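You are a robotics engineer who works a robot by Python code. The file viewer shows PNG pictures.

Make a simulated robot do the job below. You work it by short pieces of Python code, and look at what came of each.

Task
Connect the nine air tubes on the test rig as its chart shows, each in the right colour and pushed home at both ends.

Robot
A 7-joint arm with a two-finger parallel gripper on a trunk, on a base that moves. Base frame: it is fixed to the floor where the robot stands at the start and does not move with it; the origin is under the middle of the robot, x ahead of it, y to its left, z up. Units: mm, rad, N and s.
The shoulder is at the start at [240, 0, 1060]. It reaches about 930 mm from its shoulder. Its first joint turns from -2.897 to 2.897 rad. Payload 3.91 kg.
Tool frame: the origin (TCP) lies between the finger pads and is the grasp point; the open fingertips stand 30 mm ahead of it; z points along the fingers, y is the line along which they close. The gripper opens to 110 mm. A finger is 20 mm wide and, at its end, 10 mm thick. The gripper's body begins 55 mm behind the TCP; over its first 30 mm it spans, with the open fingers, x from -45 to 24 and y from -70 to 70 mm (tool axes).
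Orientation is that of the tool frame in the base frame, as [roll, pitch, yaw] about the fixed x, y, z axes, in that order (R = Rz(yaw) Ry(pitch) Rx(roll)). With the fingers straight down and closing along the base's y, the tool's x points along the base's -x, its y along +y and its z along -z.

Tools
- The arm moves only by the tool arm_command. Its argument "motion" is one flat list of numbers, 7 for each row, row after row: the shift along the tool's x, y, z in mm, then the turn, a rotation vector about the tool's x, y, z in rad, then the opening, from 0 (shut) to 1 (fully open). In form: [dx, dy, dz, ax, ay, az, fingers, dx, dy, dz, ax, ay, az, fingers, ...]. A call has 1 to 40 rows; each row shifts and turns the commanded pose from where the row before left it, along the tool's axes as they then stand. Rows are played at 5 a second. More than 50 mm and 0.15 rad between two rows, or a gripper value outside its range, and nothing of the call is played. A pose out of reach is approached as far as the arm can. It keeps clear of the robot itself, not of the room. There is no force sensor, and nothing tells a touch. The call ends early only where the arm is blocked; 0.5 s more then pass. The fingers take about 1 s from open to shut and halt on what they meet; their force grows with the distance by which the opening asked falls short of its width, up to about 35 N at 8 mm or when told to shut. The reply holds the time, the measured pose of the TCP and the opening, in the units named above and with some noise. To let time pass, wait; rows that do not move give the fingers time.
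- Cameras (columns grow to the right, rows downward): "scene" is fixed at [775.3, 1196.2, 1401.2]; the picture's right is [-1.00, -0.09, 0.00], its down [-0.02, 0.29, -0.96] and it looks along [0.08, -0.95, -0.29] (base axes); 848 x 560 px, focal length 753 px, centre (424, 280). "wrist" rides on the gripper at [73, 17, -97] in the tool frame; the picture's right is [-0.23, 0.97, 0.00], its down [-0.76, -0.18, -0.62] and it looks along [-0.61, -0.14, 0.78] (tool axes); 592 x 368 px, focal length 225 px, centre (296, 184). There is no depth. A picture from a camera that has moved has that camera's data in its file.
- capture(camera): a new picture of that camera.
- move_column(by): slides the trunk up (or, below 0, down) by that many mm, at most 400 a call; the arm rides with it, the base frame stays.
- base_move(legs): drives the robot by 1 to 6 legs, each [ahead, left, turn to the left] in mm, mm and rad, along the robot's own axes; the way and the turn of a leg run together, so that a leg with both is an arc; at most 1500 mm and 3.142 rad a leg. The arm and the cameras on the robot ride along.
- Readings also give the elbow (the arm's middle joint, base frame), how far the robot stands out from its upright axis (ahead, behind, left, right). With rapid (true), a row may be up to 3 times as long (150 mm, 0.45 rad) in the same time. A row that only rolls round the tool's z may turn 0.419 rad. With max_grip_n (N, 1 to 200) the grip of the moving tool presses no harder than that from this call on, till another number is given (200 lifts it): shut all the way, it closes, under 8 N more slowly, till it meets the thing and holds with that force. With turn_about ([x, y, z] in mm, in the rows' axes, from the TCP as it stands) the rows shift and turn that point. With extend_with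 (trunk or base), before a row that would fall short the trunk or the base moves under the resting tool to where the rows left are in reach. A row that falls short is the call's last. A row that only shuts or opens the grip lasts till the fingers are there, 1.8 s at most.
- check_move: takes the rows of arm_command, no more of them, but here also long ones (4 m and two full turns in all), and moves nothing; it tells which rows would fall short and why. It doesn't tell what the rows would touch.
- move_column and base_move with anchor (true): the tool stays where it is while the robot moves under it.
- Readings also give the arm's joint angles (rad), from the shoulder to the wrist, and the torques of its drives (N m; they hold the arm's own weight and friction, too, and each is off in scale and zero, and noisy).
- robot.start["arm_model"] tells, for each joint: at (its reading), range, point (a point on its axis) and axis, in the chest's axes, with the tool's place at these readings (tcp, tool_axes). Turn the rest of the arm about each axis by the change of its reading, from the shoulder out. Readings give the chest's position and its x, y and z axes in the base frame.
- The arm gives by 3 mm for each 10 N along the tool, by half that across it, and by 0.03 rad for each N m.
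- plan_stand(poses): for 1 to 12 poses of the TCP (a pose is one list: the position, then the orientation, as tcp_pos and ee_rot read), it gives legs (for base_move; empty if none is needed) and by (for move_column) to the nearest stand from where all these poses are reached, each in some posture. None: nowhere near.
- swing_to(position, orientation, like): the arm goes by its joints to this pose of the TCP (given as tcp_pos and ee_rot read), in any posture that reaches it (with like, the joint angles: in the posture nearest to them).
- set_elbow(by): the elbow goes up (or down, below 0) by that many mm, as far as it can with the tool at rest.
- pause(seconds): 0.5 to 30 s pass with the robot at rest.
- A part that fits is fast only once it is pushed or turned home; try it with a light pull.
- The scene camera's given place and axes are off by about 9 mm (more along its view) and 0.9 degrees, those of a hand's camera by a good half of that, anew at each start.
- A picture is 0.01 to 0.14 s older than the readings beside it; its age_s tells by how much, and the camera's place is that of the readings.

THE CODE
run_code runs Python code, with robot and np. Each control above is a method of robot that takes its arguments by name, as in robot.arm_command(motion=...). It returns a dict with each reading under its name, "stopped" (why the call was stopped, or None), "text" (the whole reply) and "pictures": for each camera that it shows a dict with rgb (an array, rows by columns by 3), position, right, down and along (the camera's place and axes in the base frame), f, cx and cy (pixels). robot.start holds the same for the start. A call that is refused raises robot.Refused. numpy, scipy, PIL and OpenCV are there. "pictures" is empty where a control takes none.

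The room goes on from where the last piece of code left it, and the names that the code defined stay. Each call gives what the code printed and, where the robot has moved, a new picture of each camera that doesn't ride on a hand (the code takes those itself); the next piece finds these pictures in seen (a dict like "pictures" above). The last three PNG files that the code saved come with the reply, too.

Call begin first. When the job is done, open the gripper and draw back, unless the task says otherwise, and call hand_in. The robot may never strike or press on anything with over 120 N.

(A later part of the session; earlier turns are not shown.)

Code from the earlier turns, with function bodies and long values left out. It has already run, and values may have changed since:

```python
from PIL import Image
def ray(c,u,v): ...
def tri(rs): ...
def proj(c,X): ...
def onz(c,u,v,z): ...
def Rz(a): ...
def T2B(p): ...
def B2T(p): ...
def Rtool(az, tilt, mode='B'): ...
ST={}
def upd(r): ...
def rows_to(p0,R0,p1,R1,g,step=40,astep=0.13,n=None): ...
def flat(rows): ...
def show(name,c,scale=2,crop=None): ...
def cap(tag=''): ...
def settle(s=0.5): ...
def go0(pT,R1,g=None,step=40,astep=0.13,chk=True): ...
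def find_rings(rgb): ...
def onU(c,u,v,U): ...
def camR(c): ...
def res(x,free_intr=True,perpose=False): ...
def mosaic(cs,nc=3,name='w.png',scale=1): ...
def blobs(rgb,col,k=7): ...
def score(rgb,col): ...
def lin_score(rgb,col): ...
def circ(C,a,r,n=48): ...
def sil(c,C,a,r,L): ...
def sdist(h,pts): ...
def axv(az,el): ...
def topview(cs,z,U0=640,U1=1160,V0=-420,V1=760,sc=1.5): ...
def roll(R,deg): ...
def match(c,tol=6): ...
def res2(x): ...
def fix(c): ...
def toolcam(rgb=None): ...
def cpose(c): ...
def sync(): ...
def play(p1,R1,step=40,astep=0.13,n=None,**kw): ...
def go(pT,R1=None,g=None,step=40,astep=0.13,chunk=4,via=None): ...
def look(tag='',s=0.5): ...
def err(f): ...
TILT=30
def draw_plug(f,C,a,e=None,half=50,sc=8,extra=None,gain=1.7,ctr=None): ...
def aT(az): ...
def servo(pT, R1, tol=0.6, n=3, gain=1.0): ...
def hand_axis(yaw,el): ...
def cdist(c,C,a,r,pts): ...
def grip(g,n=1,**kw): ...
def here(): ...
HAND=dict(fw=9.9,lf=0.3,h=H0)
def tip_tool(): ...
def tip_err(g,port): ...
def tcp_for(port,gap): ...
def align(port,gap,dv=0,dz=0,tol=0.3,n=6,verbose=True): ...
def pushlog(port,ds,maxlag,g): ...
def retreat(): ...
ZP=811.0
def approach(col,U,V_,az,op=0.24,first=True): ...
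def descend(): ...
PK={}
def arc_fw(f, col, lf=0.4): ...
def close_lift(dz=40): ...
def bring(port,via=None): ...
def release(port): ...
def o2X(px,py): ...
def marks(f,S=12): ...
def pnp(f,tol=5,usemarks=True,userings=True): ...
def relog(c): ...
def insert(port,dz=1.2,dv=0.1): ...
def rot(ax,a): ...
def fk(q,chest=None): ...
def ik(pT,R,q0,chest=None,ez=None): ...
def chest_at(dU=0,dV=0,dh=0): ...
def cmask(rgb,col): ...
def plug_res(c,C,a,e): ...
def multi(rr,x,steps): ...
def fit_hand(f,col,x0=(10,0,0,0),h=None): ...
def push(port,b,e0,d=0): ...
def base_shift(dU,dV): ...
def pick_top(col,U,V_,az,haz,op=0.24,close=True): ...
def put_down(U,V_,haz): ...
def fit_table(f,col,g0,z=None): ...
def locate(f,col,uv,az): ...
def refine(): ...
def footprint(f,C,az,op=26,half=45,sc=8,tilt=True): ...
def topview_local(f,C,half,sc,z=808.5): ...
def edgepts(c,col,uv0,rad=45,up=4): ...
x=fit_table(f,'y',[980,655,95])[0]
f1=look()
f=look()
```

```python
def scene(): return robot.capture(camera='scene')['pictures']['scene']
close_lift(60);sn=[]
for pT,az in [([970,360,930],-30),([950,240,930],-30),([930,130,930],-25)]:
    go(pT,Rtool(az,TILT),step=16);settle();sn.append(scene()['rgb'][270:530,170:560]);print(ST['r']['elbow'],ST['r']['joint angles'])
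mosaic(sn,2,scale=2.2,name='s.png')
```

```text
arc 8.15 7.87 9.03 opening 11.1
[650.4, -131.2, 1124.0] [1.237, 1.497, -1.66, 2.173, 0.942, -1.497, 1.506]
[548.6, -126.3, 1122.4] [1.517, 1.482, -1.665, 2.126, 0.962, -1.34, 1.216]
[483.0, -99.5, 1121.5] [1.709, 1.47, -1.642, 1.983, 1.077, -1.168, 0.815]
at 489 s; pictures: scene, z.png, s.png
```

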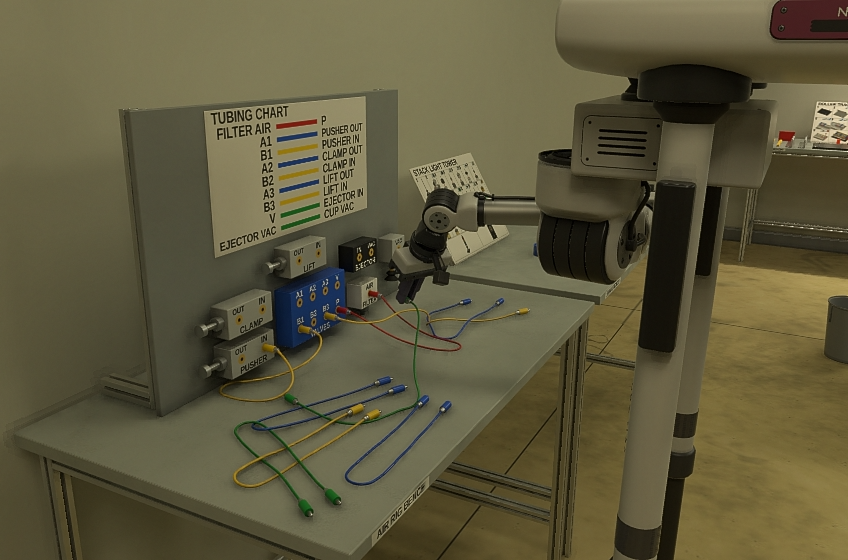

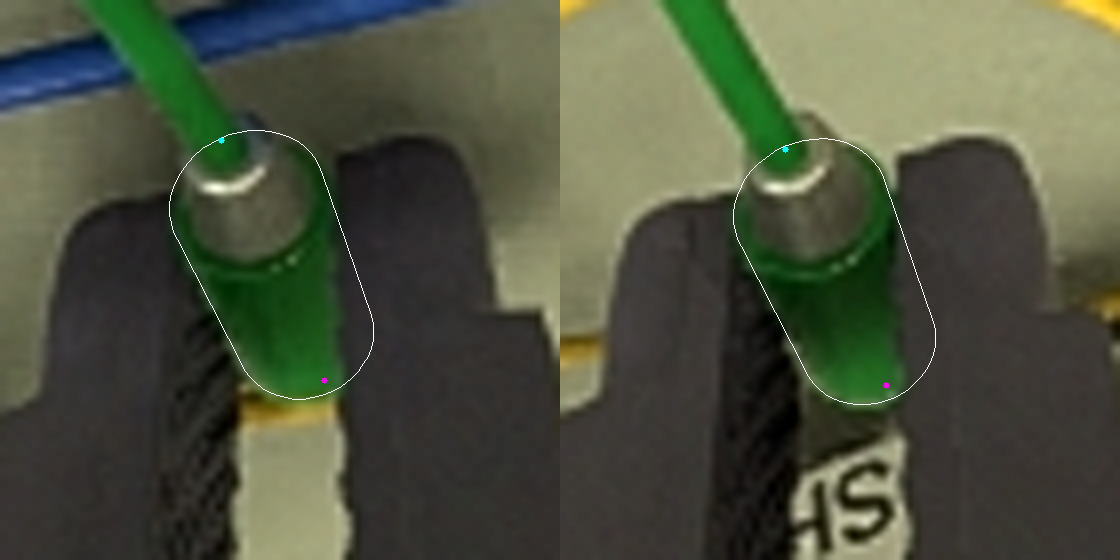

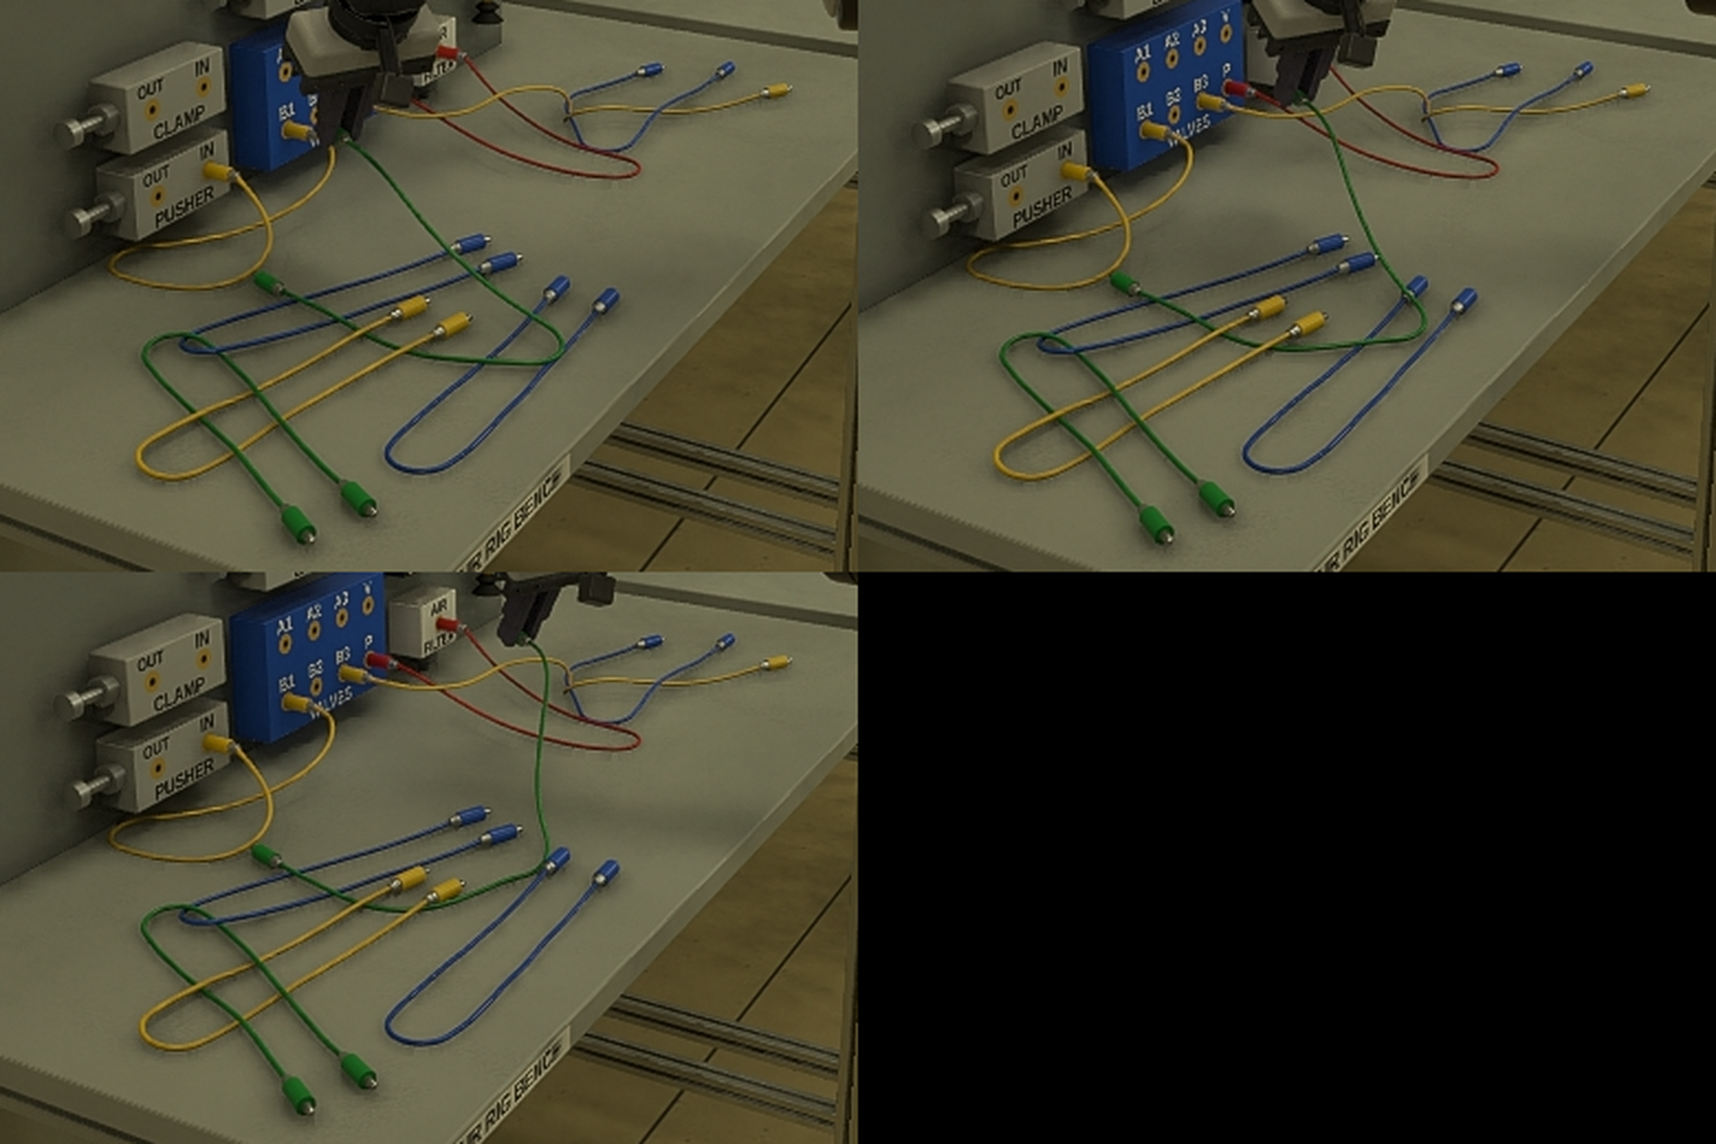

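```python
def base_shift(dU,dV,anchor=False):
    h=ST['r']['robot x, y, heading'][2];d=Rz(-h)@T2B([dU,dV,0])
    r=upd(robot.base_move(legs=[[float(d[0]),float(d[1]),0.0]],anchor=anchor));settle();sync()
    print('base',B2T([*r['robot x, y, heading'][:2],0]).round(),r['robot x, y, heading'][2],here().round(),r['elbow'],r['joint angles'])
go([950,130,940],Rtool(0,TILT),step=16)
base_shift(-30,-330,anchor=True)
sn=[]
for pT,az in [([930,50,950],0),([920,-40,960],0),([930,-130,960],0)]:
    go(pT,Rtool(az,TILT),step=14);settle();sn.append(scene()['rgb'][270:530,170:560]);print(ST['r']['elbow'],ST['r']['joint angles'])
mosaic(sn,2,scale=2.2,name='s.png');f=look();print(arc_fw(f,'g'));show('w.png',f)
```

```text
base [224. 121.   0.] -0.385 [952. 125. 940.] [529.4, -421.6, 1106.3] [1.129, 1.445, -1.613, 2.201, 0.974, -1.367, 1.127]
[446.9, -426.3, 1113.5] [1.356, 1.47, -1.59, 2.251, 1.056, -1.299, 0.96]
[377.5, -414.3, 1115.2] [1.553, 1.485, -1.555, 2.189, 1.182, -1.216, 0.702]
[349.7, -406.5, 1117.1] [1.635, 1.497, -1.536, 2.009, 1.314, -1.145, 0.426]
8.869851490439531
at 506 s; pictures: scene, s.png, w.png
```

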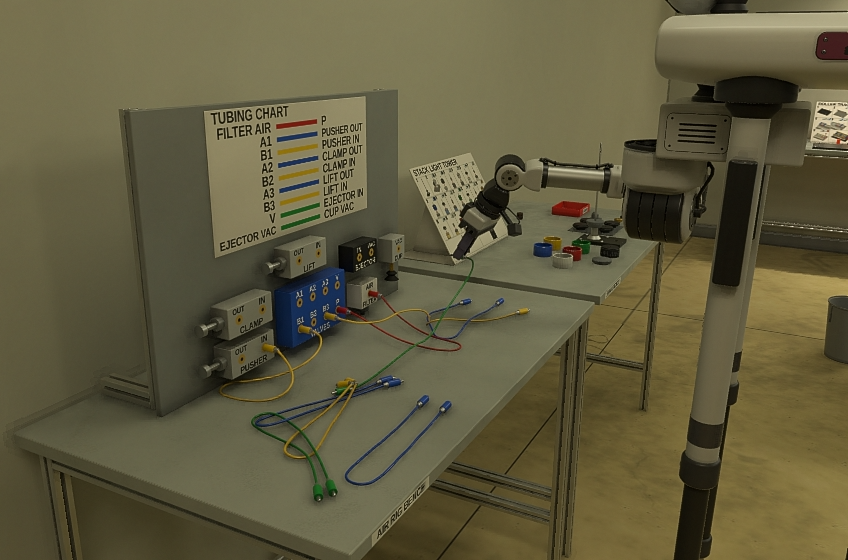

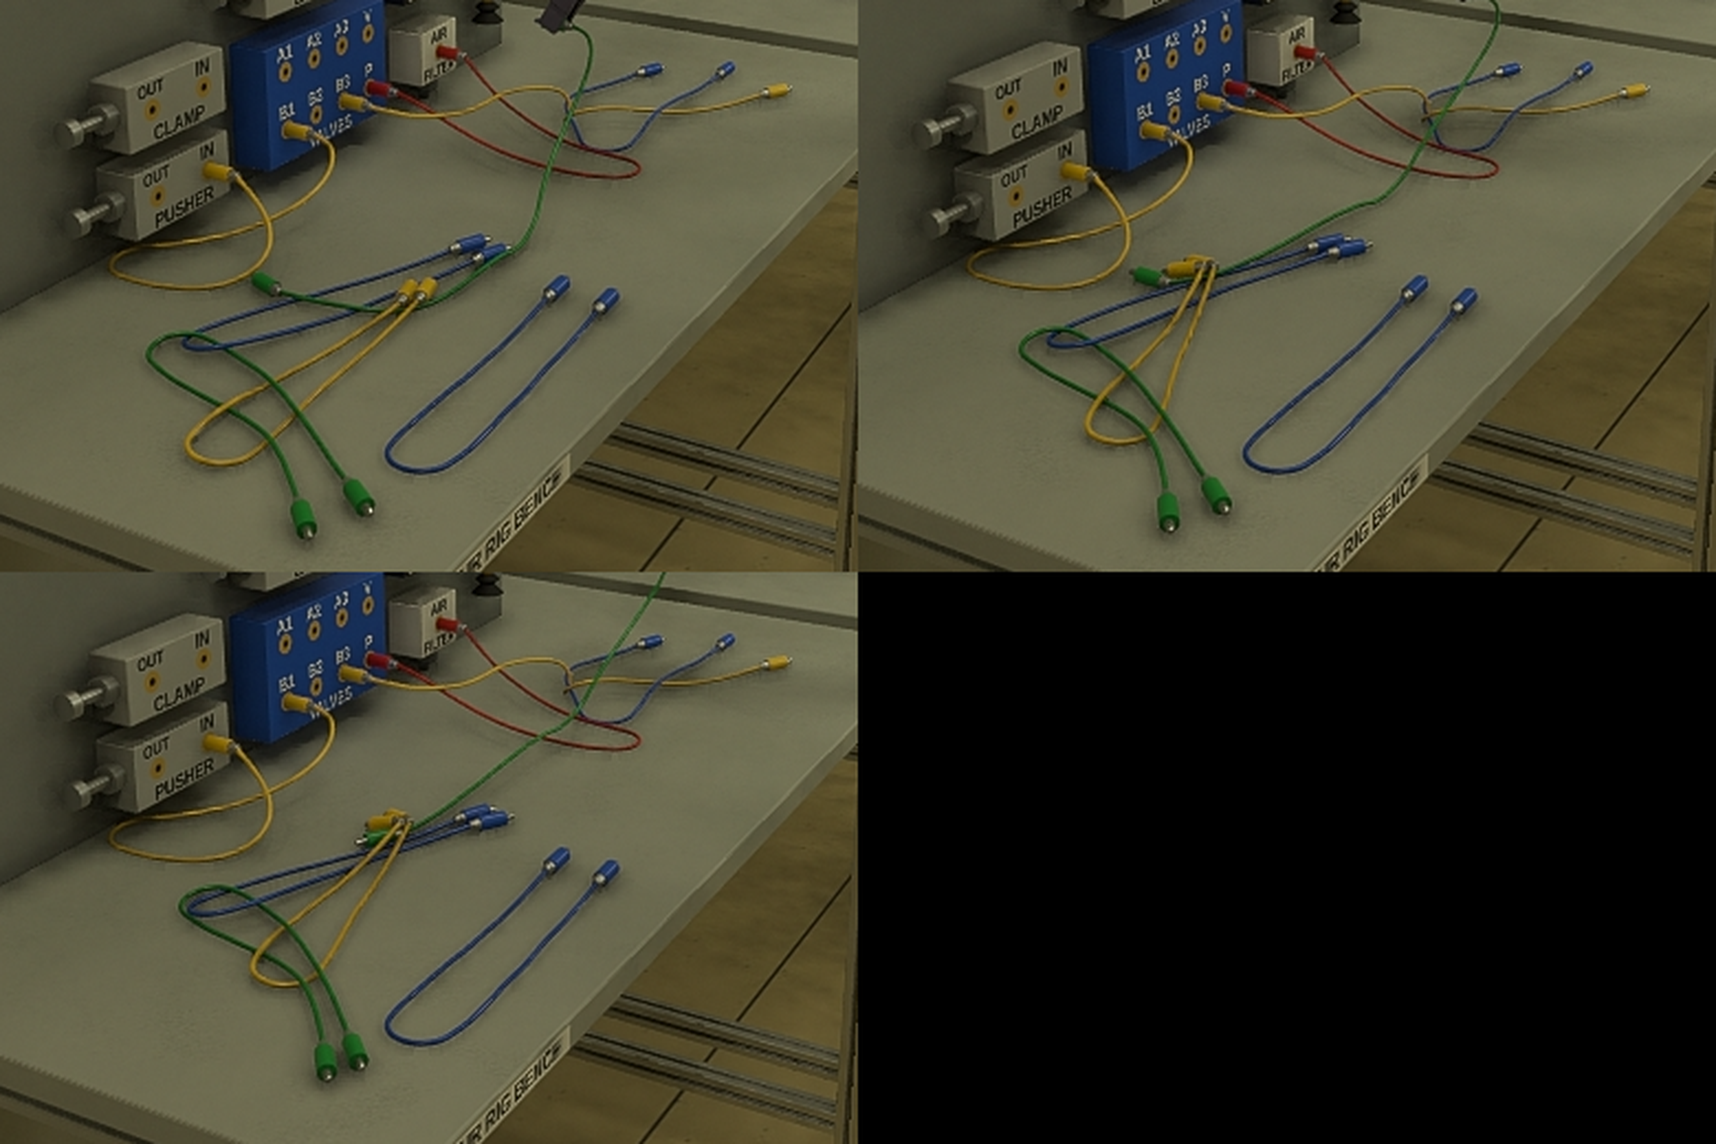

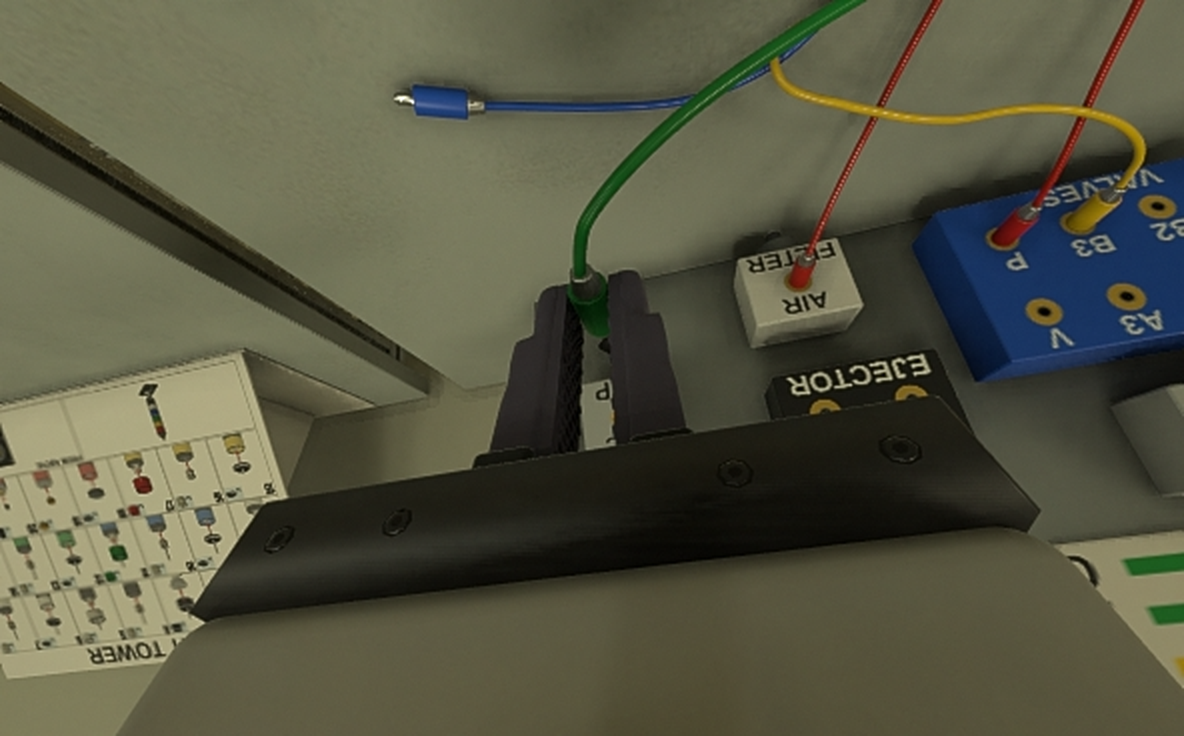

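```python
HAND['fw']=8.9
g=bring('EJ_VAC',via=[([980,-40,980],0)]);insert('EJ_VAC',dz=1.5);release('EJ_VAC')
go([930,150,1020],Rtool(0,10),g=1.0);go([930,380,920],Rtool(0,-10));f=look();show('w.png',f)
Image.fromarray(topview_local(f,[920,370],90,5,z=811)).save('top.png')
```

```text
bring 29 0.086 ['B2', 'A3', 'V', 'CUP', 'EJ_IN'] [-13.12  -0.52   1.1 ] [511.2, -430.4, 1134.3] [1.178, 1.536, -1.532, 1.749, 1.241, -1.178, 0.642]
 start [-3.16 -0.22  1.45] 26
 depth/lag -0.9/-0.3 0.8/0.1 2.2/0.7 3.5/1.4 4.5/2.3 5.3/3.5 7.7/3.1 9.2/3.6 10.1/4.7 10.1/6.7 [10.14 -0.06  1.81]
 pull [ 9.99 -0.04  1.94] [ 0.0024 -0.0098  0.0013]
 reseat [10.13 -0.06  1.81]
at 534 s; pictures: scene, z.png, w.png, top.png
```

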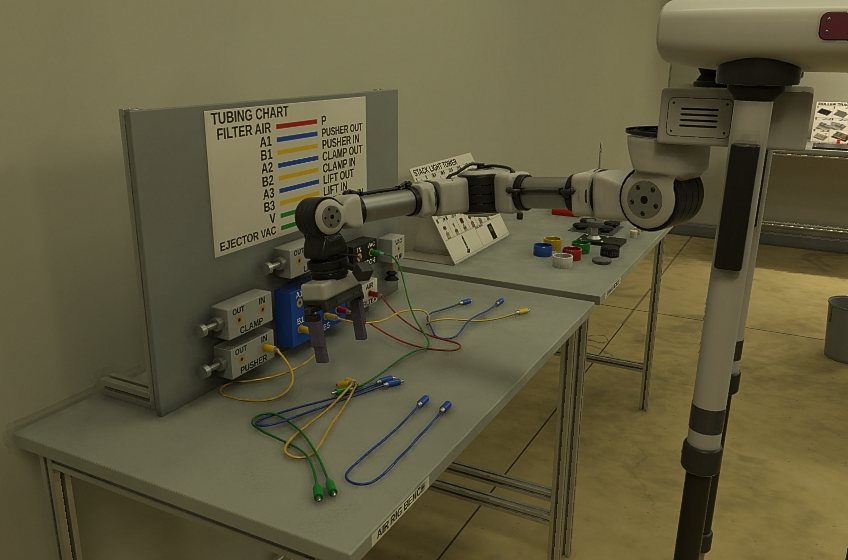

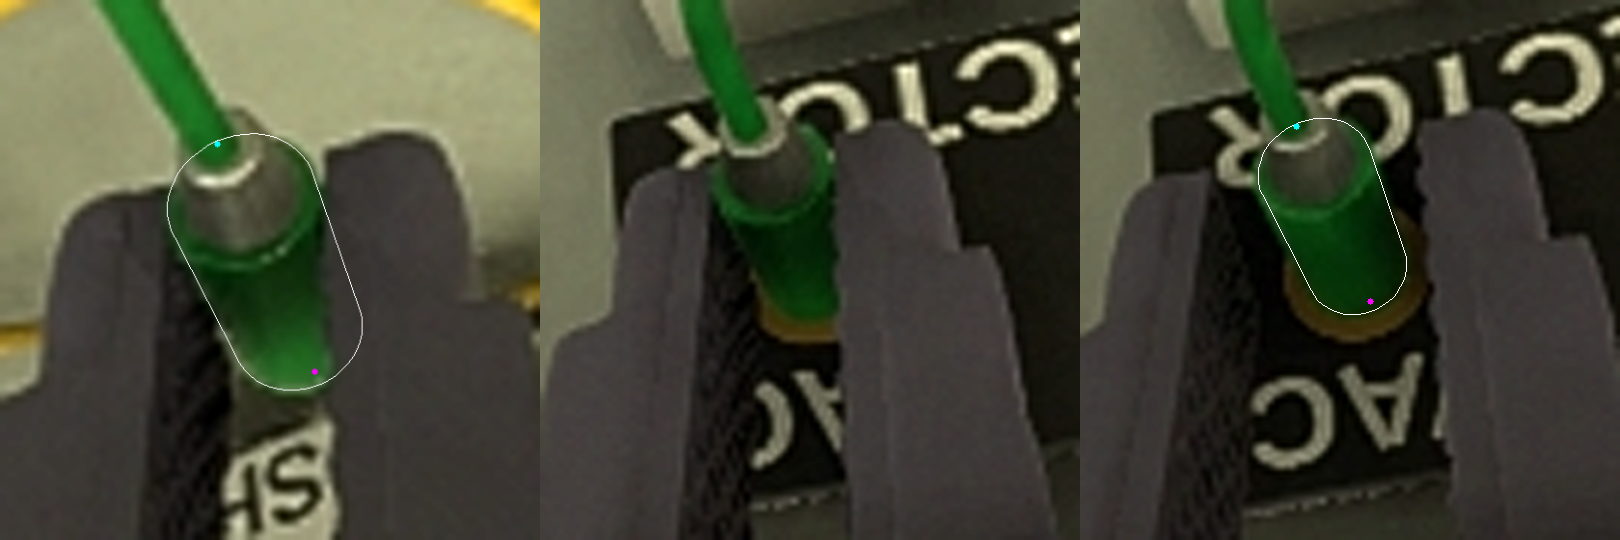

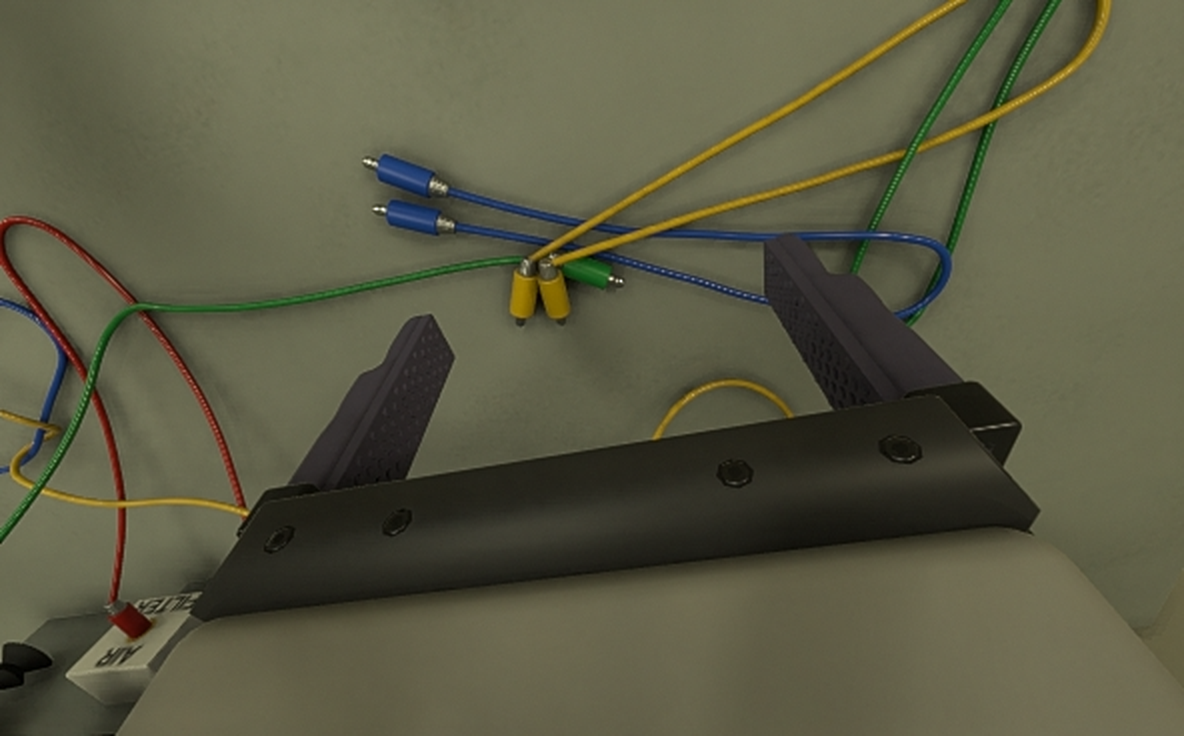

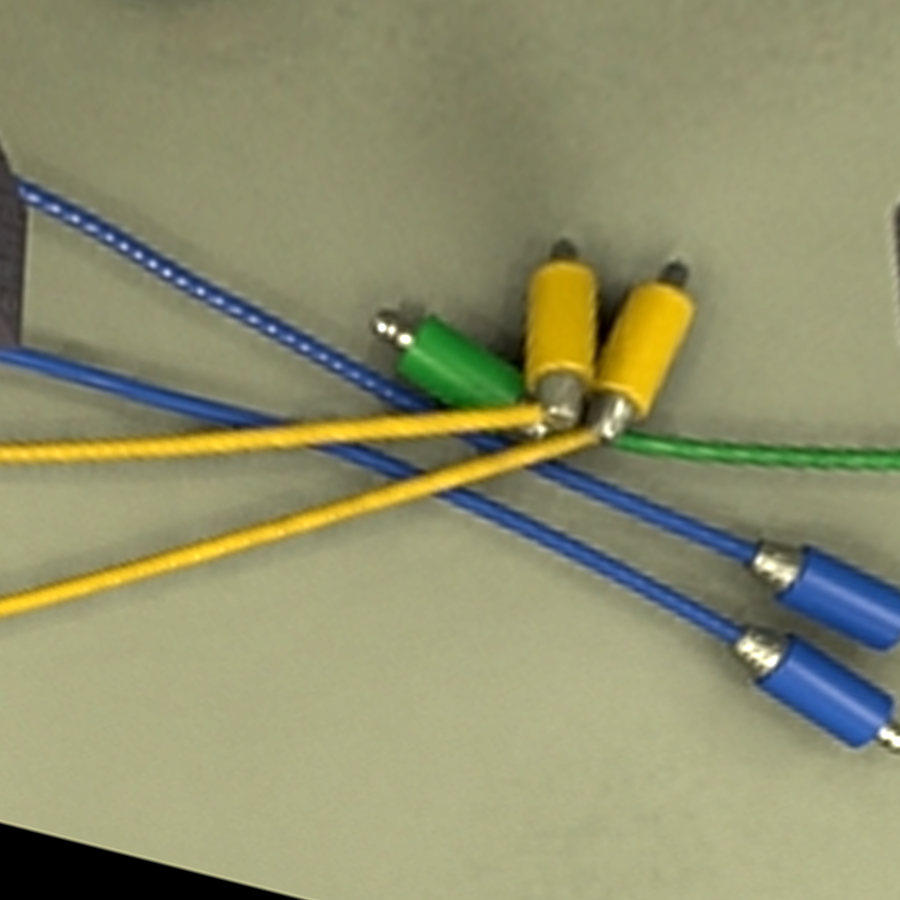

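```python
def pinch_hover(U,V_,haz,op=0.08):
    go([U,V_,880],Rtool(haz,0),g=op,step=30);f=look();em=err(f)[0]
    go(np.array([U,V_,846])-em*[1,1,0],step=12);f=look();em=(em+err(f)[0])/2;PK['em']=em;PK['pinch']=np.array([U,V_]);PK['haz']=haz
    Image.fromarray(np.hstack([draw_plug(f,None,None,half=60,sc=6,ctr=(292,125),extra=[T2B([U,V_,808]),T2B([U,V_,813])]),footprint(f,[U,V_],haz,op=op*110,tilt=False)])).save('z.png');print(ST['r']['joint angles'],ST['r']['elbow'])
    return f
def pinch(dU=0,dV=0,z=829.6):
    p=PK['pinch']+[dU,dV]
    if dU or dV: go(np.r_[p,846]-PK['em'])
    go(np.r_[p,z]-PK['em'],step=8);grip(0.05);grip(0.02,4);f=look();print('pinch',ST['r']['opening']);return f
go([900,415,920],Rtool(50,0));f=pinch_hover(901,415,106.5)
```

```text
[0.286, 1.37, -1.672, 1.66, 1.363, -1.489, -0.449] [769.4, -263.0, 1087.8]
at 540 s; pictures: scene, z.png
```

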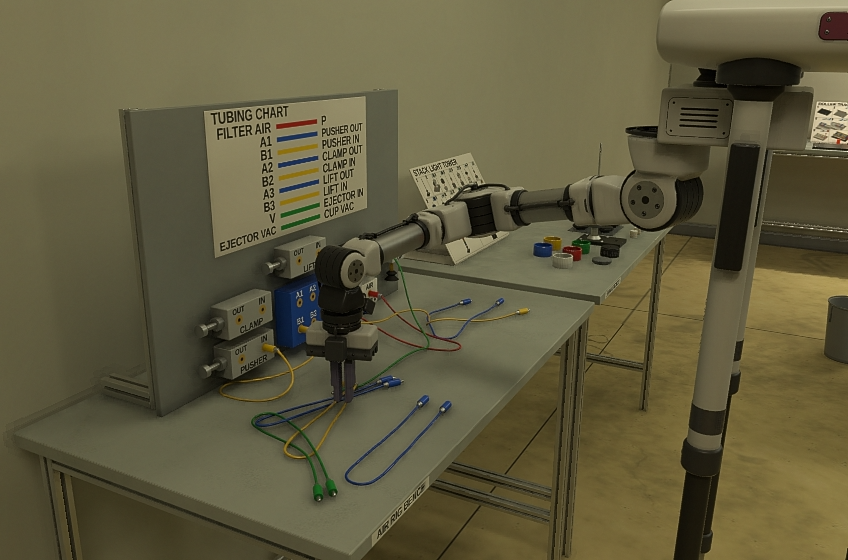

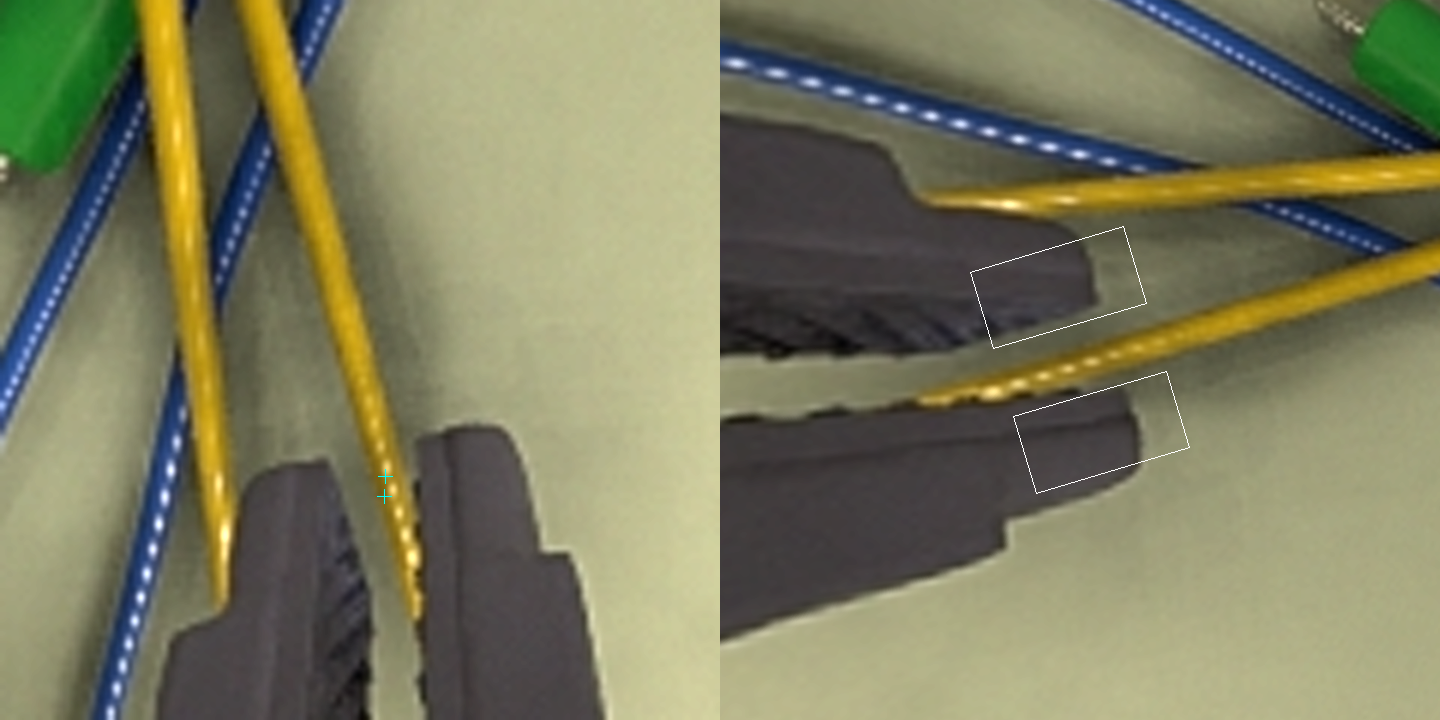

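```python
f=pinch(-0.5,0);sn=[]
go(here()+[0,0,70],step=12);settle();sn.append(scene()['rgb'][330:520,230:480]);f1=look()
go([840,345,905],step=12);settle();sn.append(scene()['rgb'][330:520,230:480]);f2=look()
mosaic(sn,2,scale=3.4,name='s.png');mosaic([f1,f2],2,scale=1.4)
```

```text
pinch 3.7
at 552 s; pictures: scene, s.png, w.png
```

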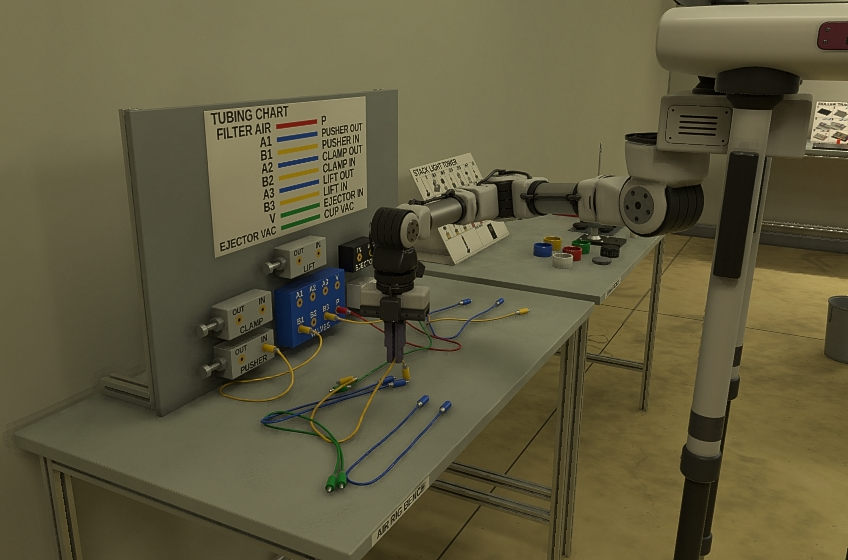

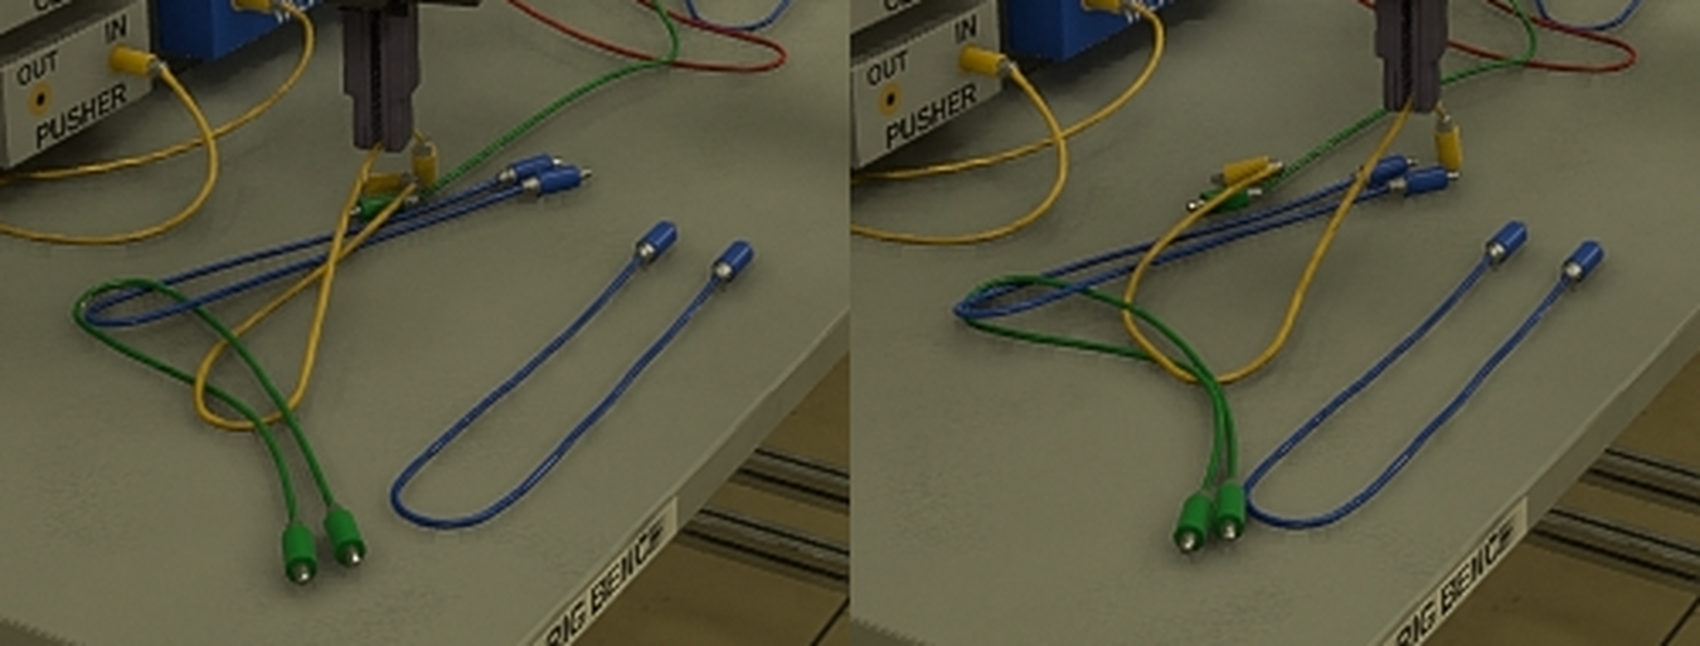

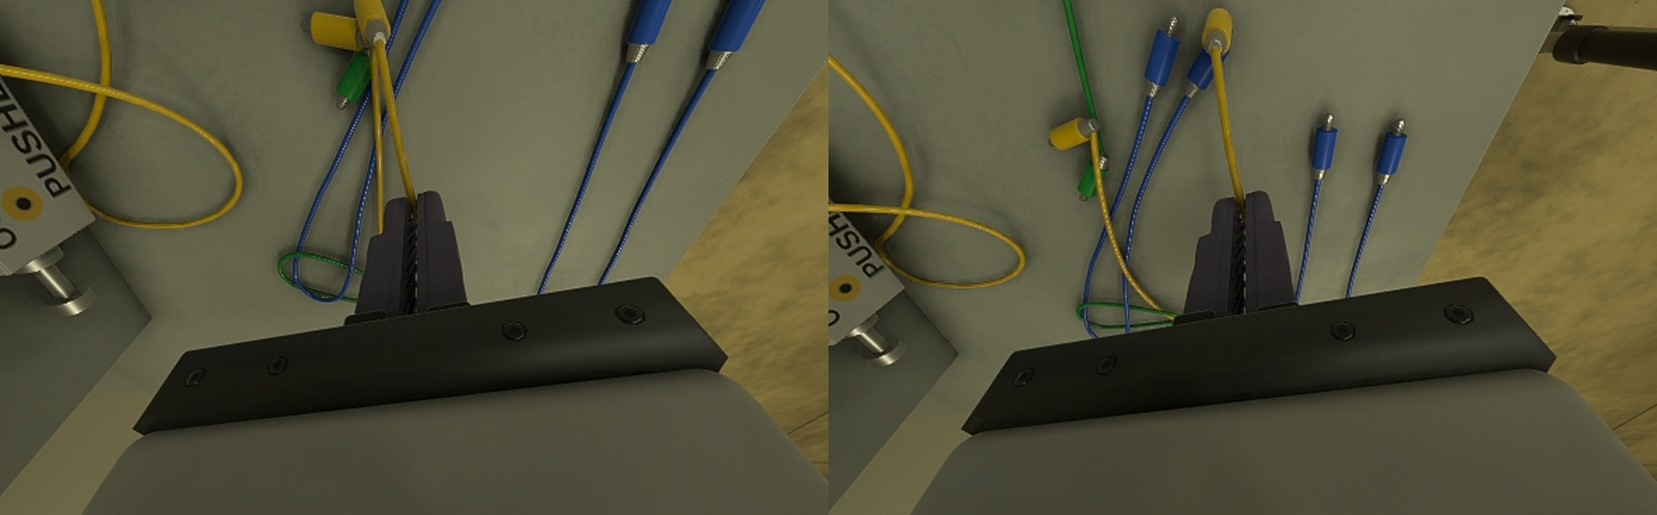

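```python
go([828,305,890],Rtool(93,0),step=12);settle(1)
go([828,312,862],step=8);go([828,338,831],step=7);settle()
grip(0.10,2);go(here()+[0,0,40],step=12)
go([860,350,930],Rtool(45,-5),g=1.0);go([880,350,950],Rtool(0,-12));f=look();show('w.png',f)
go([800,520,950],Rtool(0,-12));f2=look()
Image.fromarray(topview([f,f2],ZP,U0=680,U1=1060,V0=150,V1=700,sc=3)).save('top.png')
```

```text
at 567 s; pictures: scene, w.png, top.png
```

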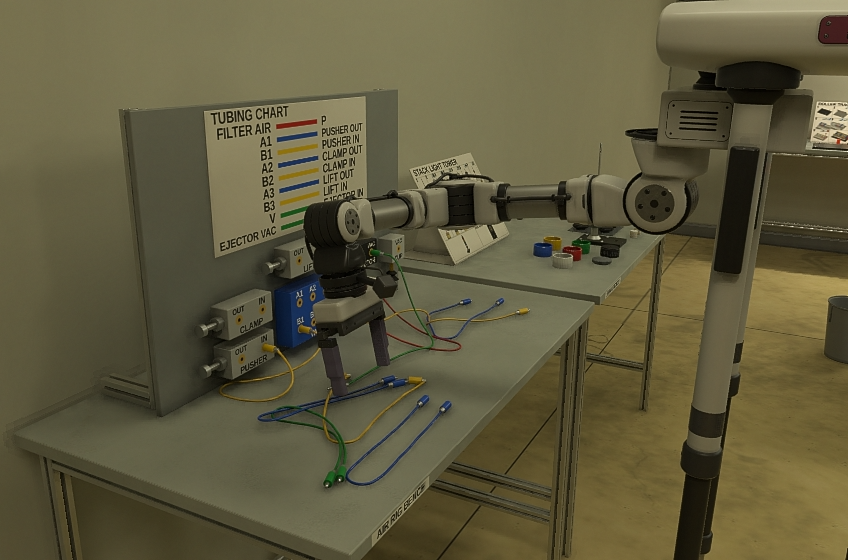

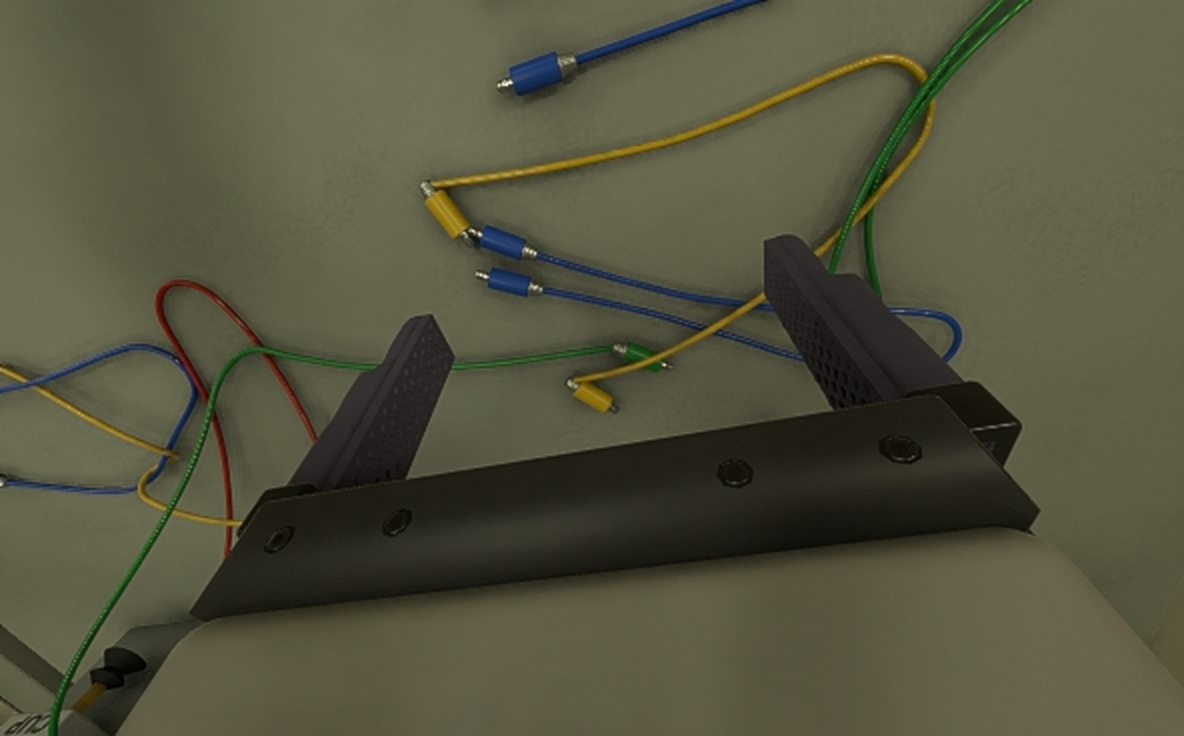

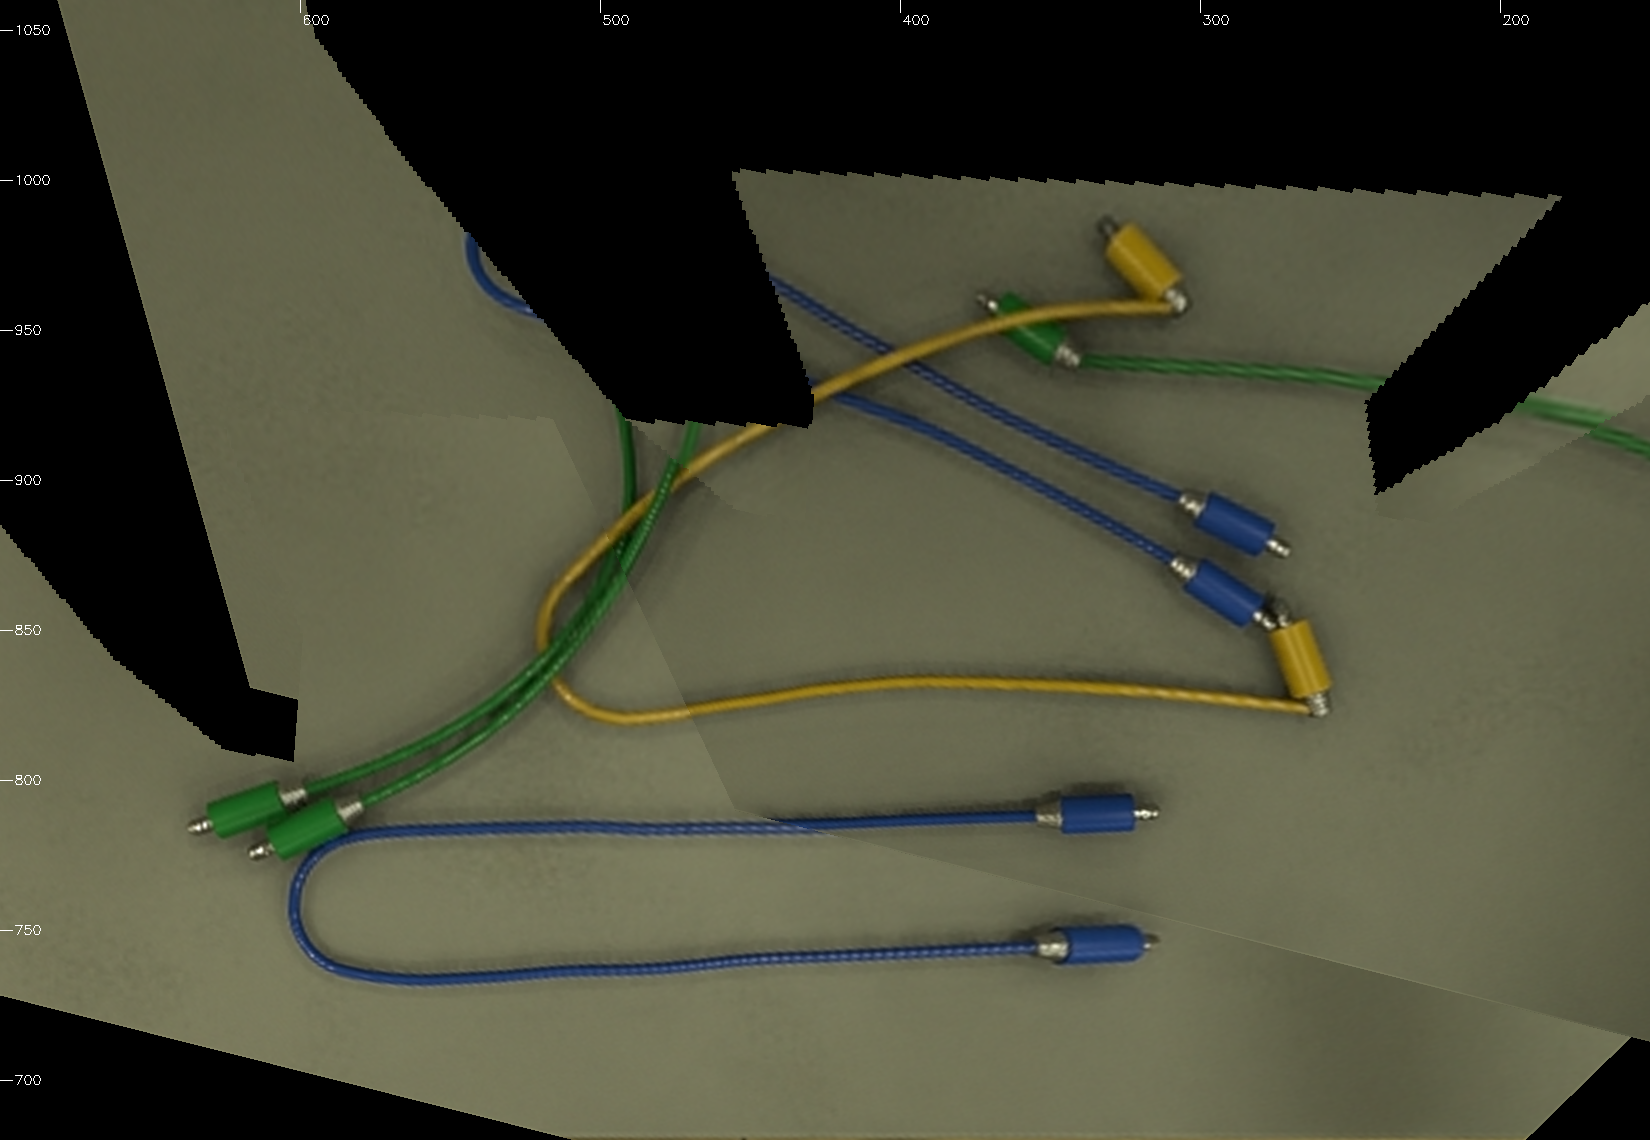

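```python
go([950,330,930],Rtool(42,0),g=0.18)
go([978,322,868],Rtool(42,0));f=look();em=err(f)[0];x,e,q=fit_table(f,'y',[974,319,42]);print(x,q,em)
Image.fromarray(np.hstack([draw_plug(f,T2B([x[0],x[1],ZP]),axv(x[2],0),e,half=45),footprint(f,x[:2]+8*aT(x[2])[:2],x[2],op=19,tilt=False)])).save('z.png')
```

```text
[973.18946236 318.12609223  43.90334373   0.        ] 0.5537190082644629 [-0.16 -2.25  1.62]
at 571 s; pictures: scene, z.png
```

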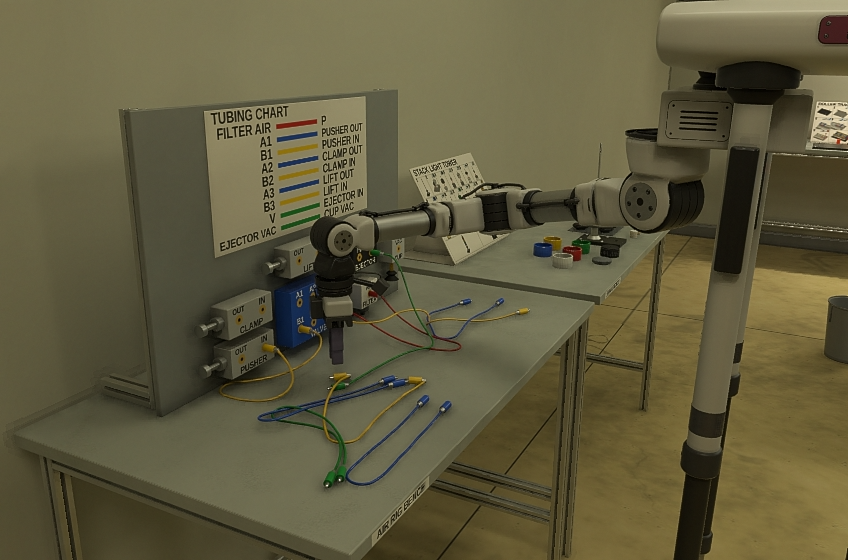

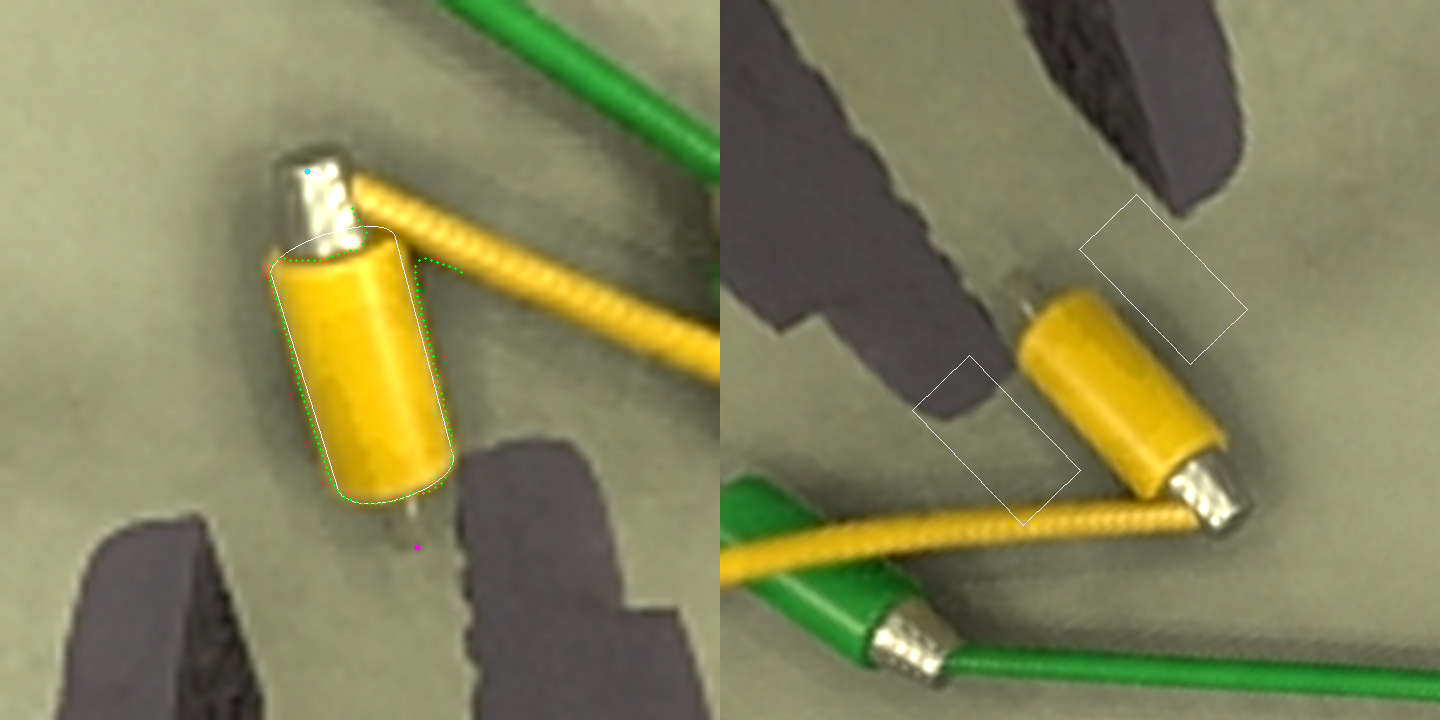

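```python
def top_grab(p,haz,em,z=829.8,lift=40):
    go(np.r_[p[:2],848]-em*[1,1,0],Rtool(haz,0),step=12);f=look();em=(em+err(f)[0])/2;tl=[draw_plug(f,None,None,half=50,sc=6,ctr=(292,135))]
    go(np.r_[p[:2],z]-em,step=8);f=look();tl.append(draw_plug(f,None,None,half=50,sc=6,ctr=(292,135)))
    grip(0.14);grip(0.0,max_grip_n=10);grip(0.0,max_grip_n=200);settle();print(' opening',ST['r']['opening'])
    go(here()+[0,0,lift],step=12);f=look();tl.append(draw_plug(f,None,None,half=50,sc=6,ctr=(292,135)))
    Image.fromarray(np.hstack(tl)).save('z.png')
    if not 10.5<ST['r']['opening']<12.6: raise RuntimeError('bad grip')
top_grab(x[:2]+10*aT(x[2])[:2],x[2],em)
go([985,290,872],Rtool(-10,0),step=12,astep=0.1)
put_down(985,245,-45);print(ST['r']['joint angles'])
go([975,255,900],Rtool(-45,15));f=look();x=fit_table(f,'y',[978,252,-45])[0];print(x);show('w.png',f)
```

```text
opening 11.9
elbow low [694.0, -332.8, 1048.2]
[0.606, 1.6, -1.784, 1.648, 1.583, -1.358, 1.843]
[973.49362069 251.06842195 -50.92895075   0.        ]
at 591 s; pictures: scene, z.png, w.png
```

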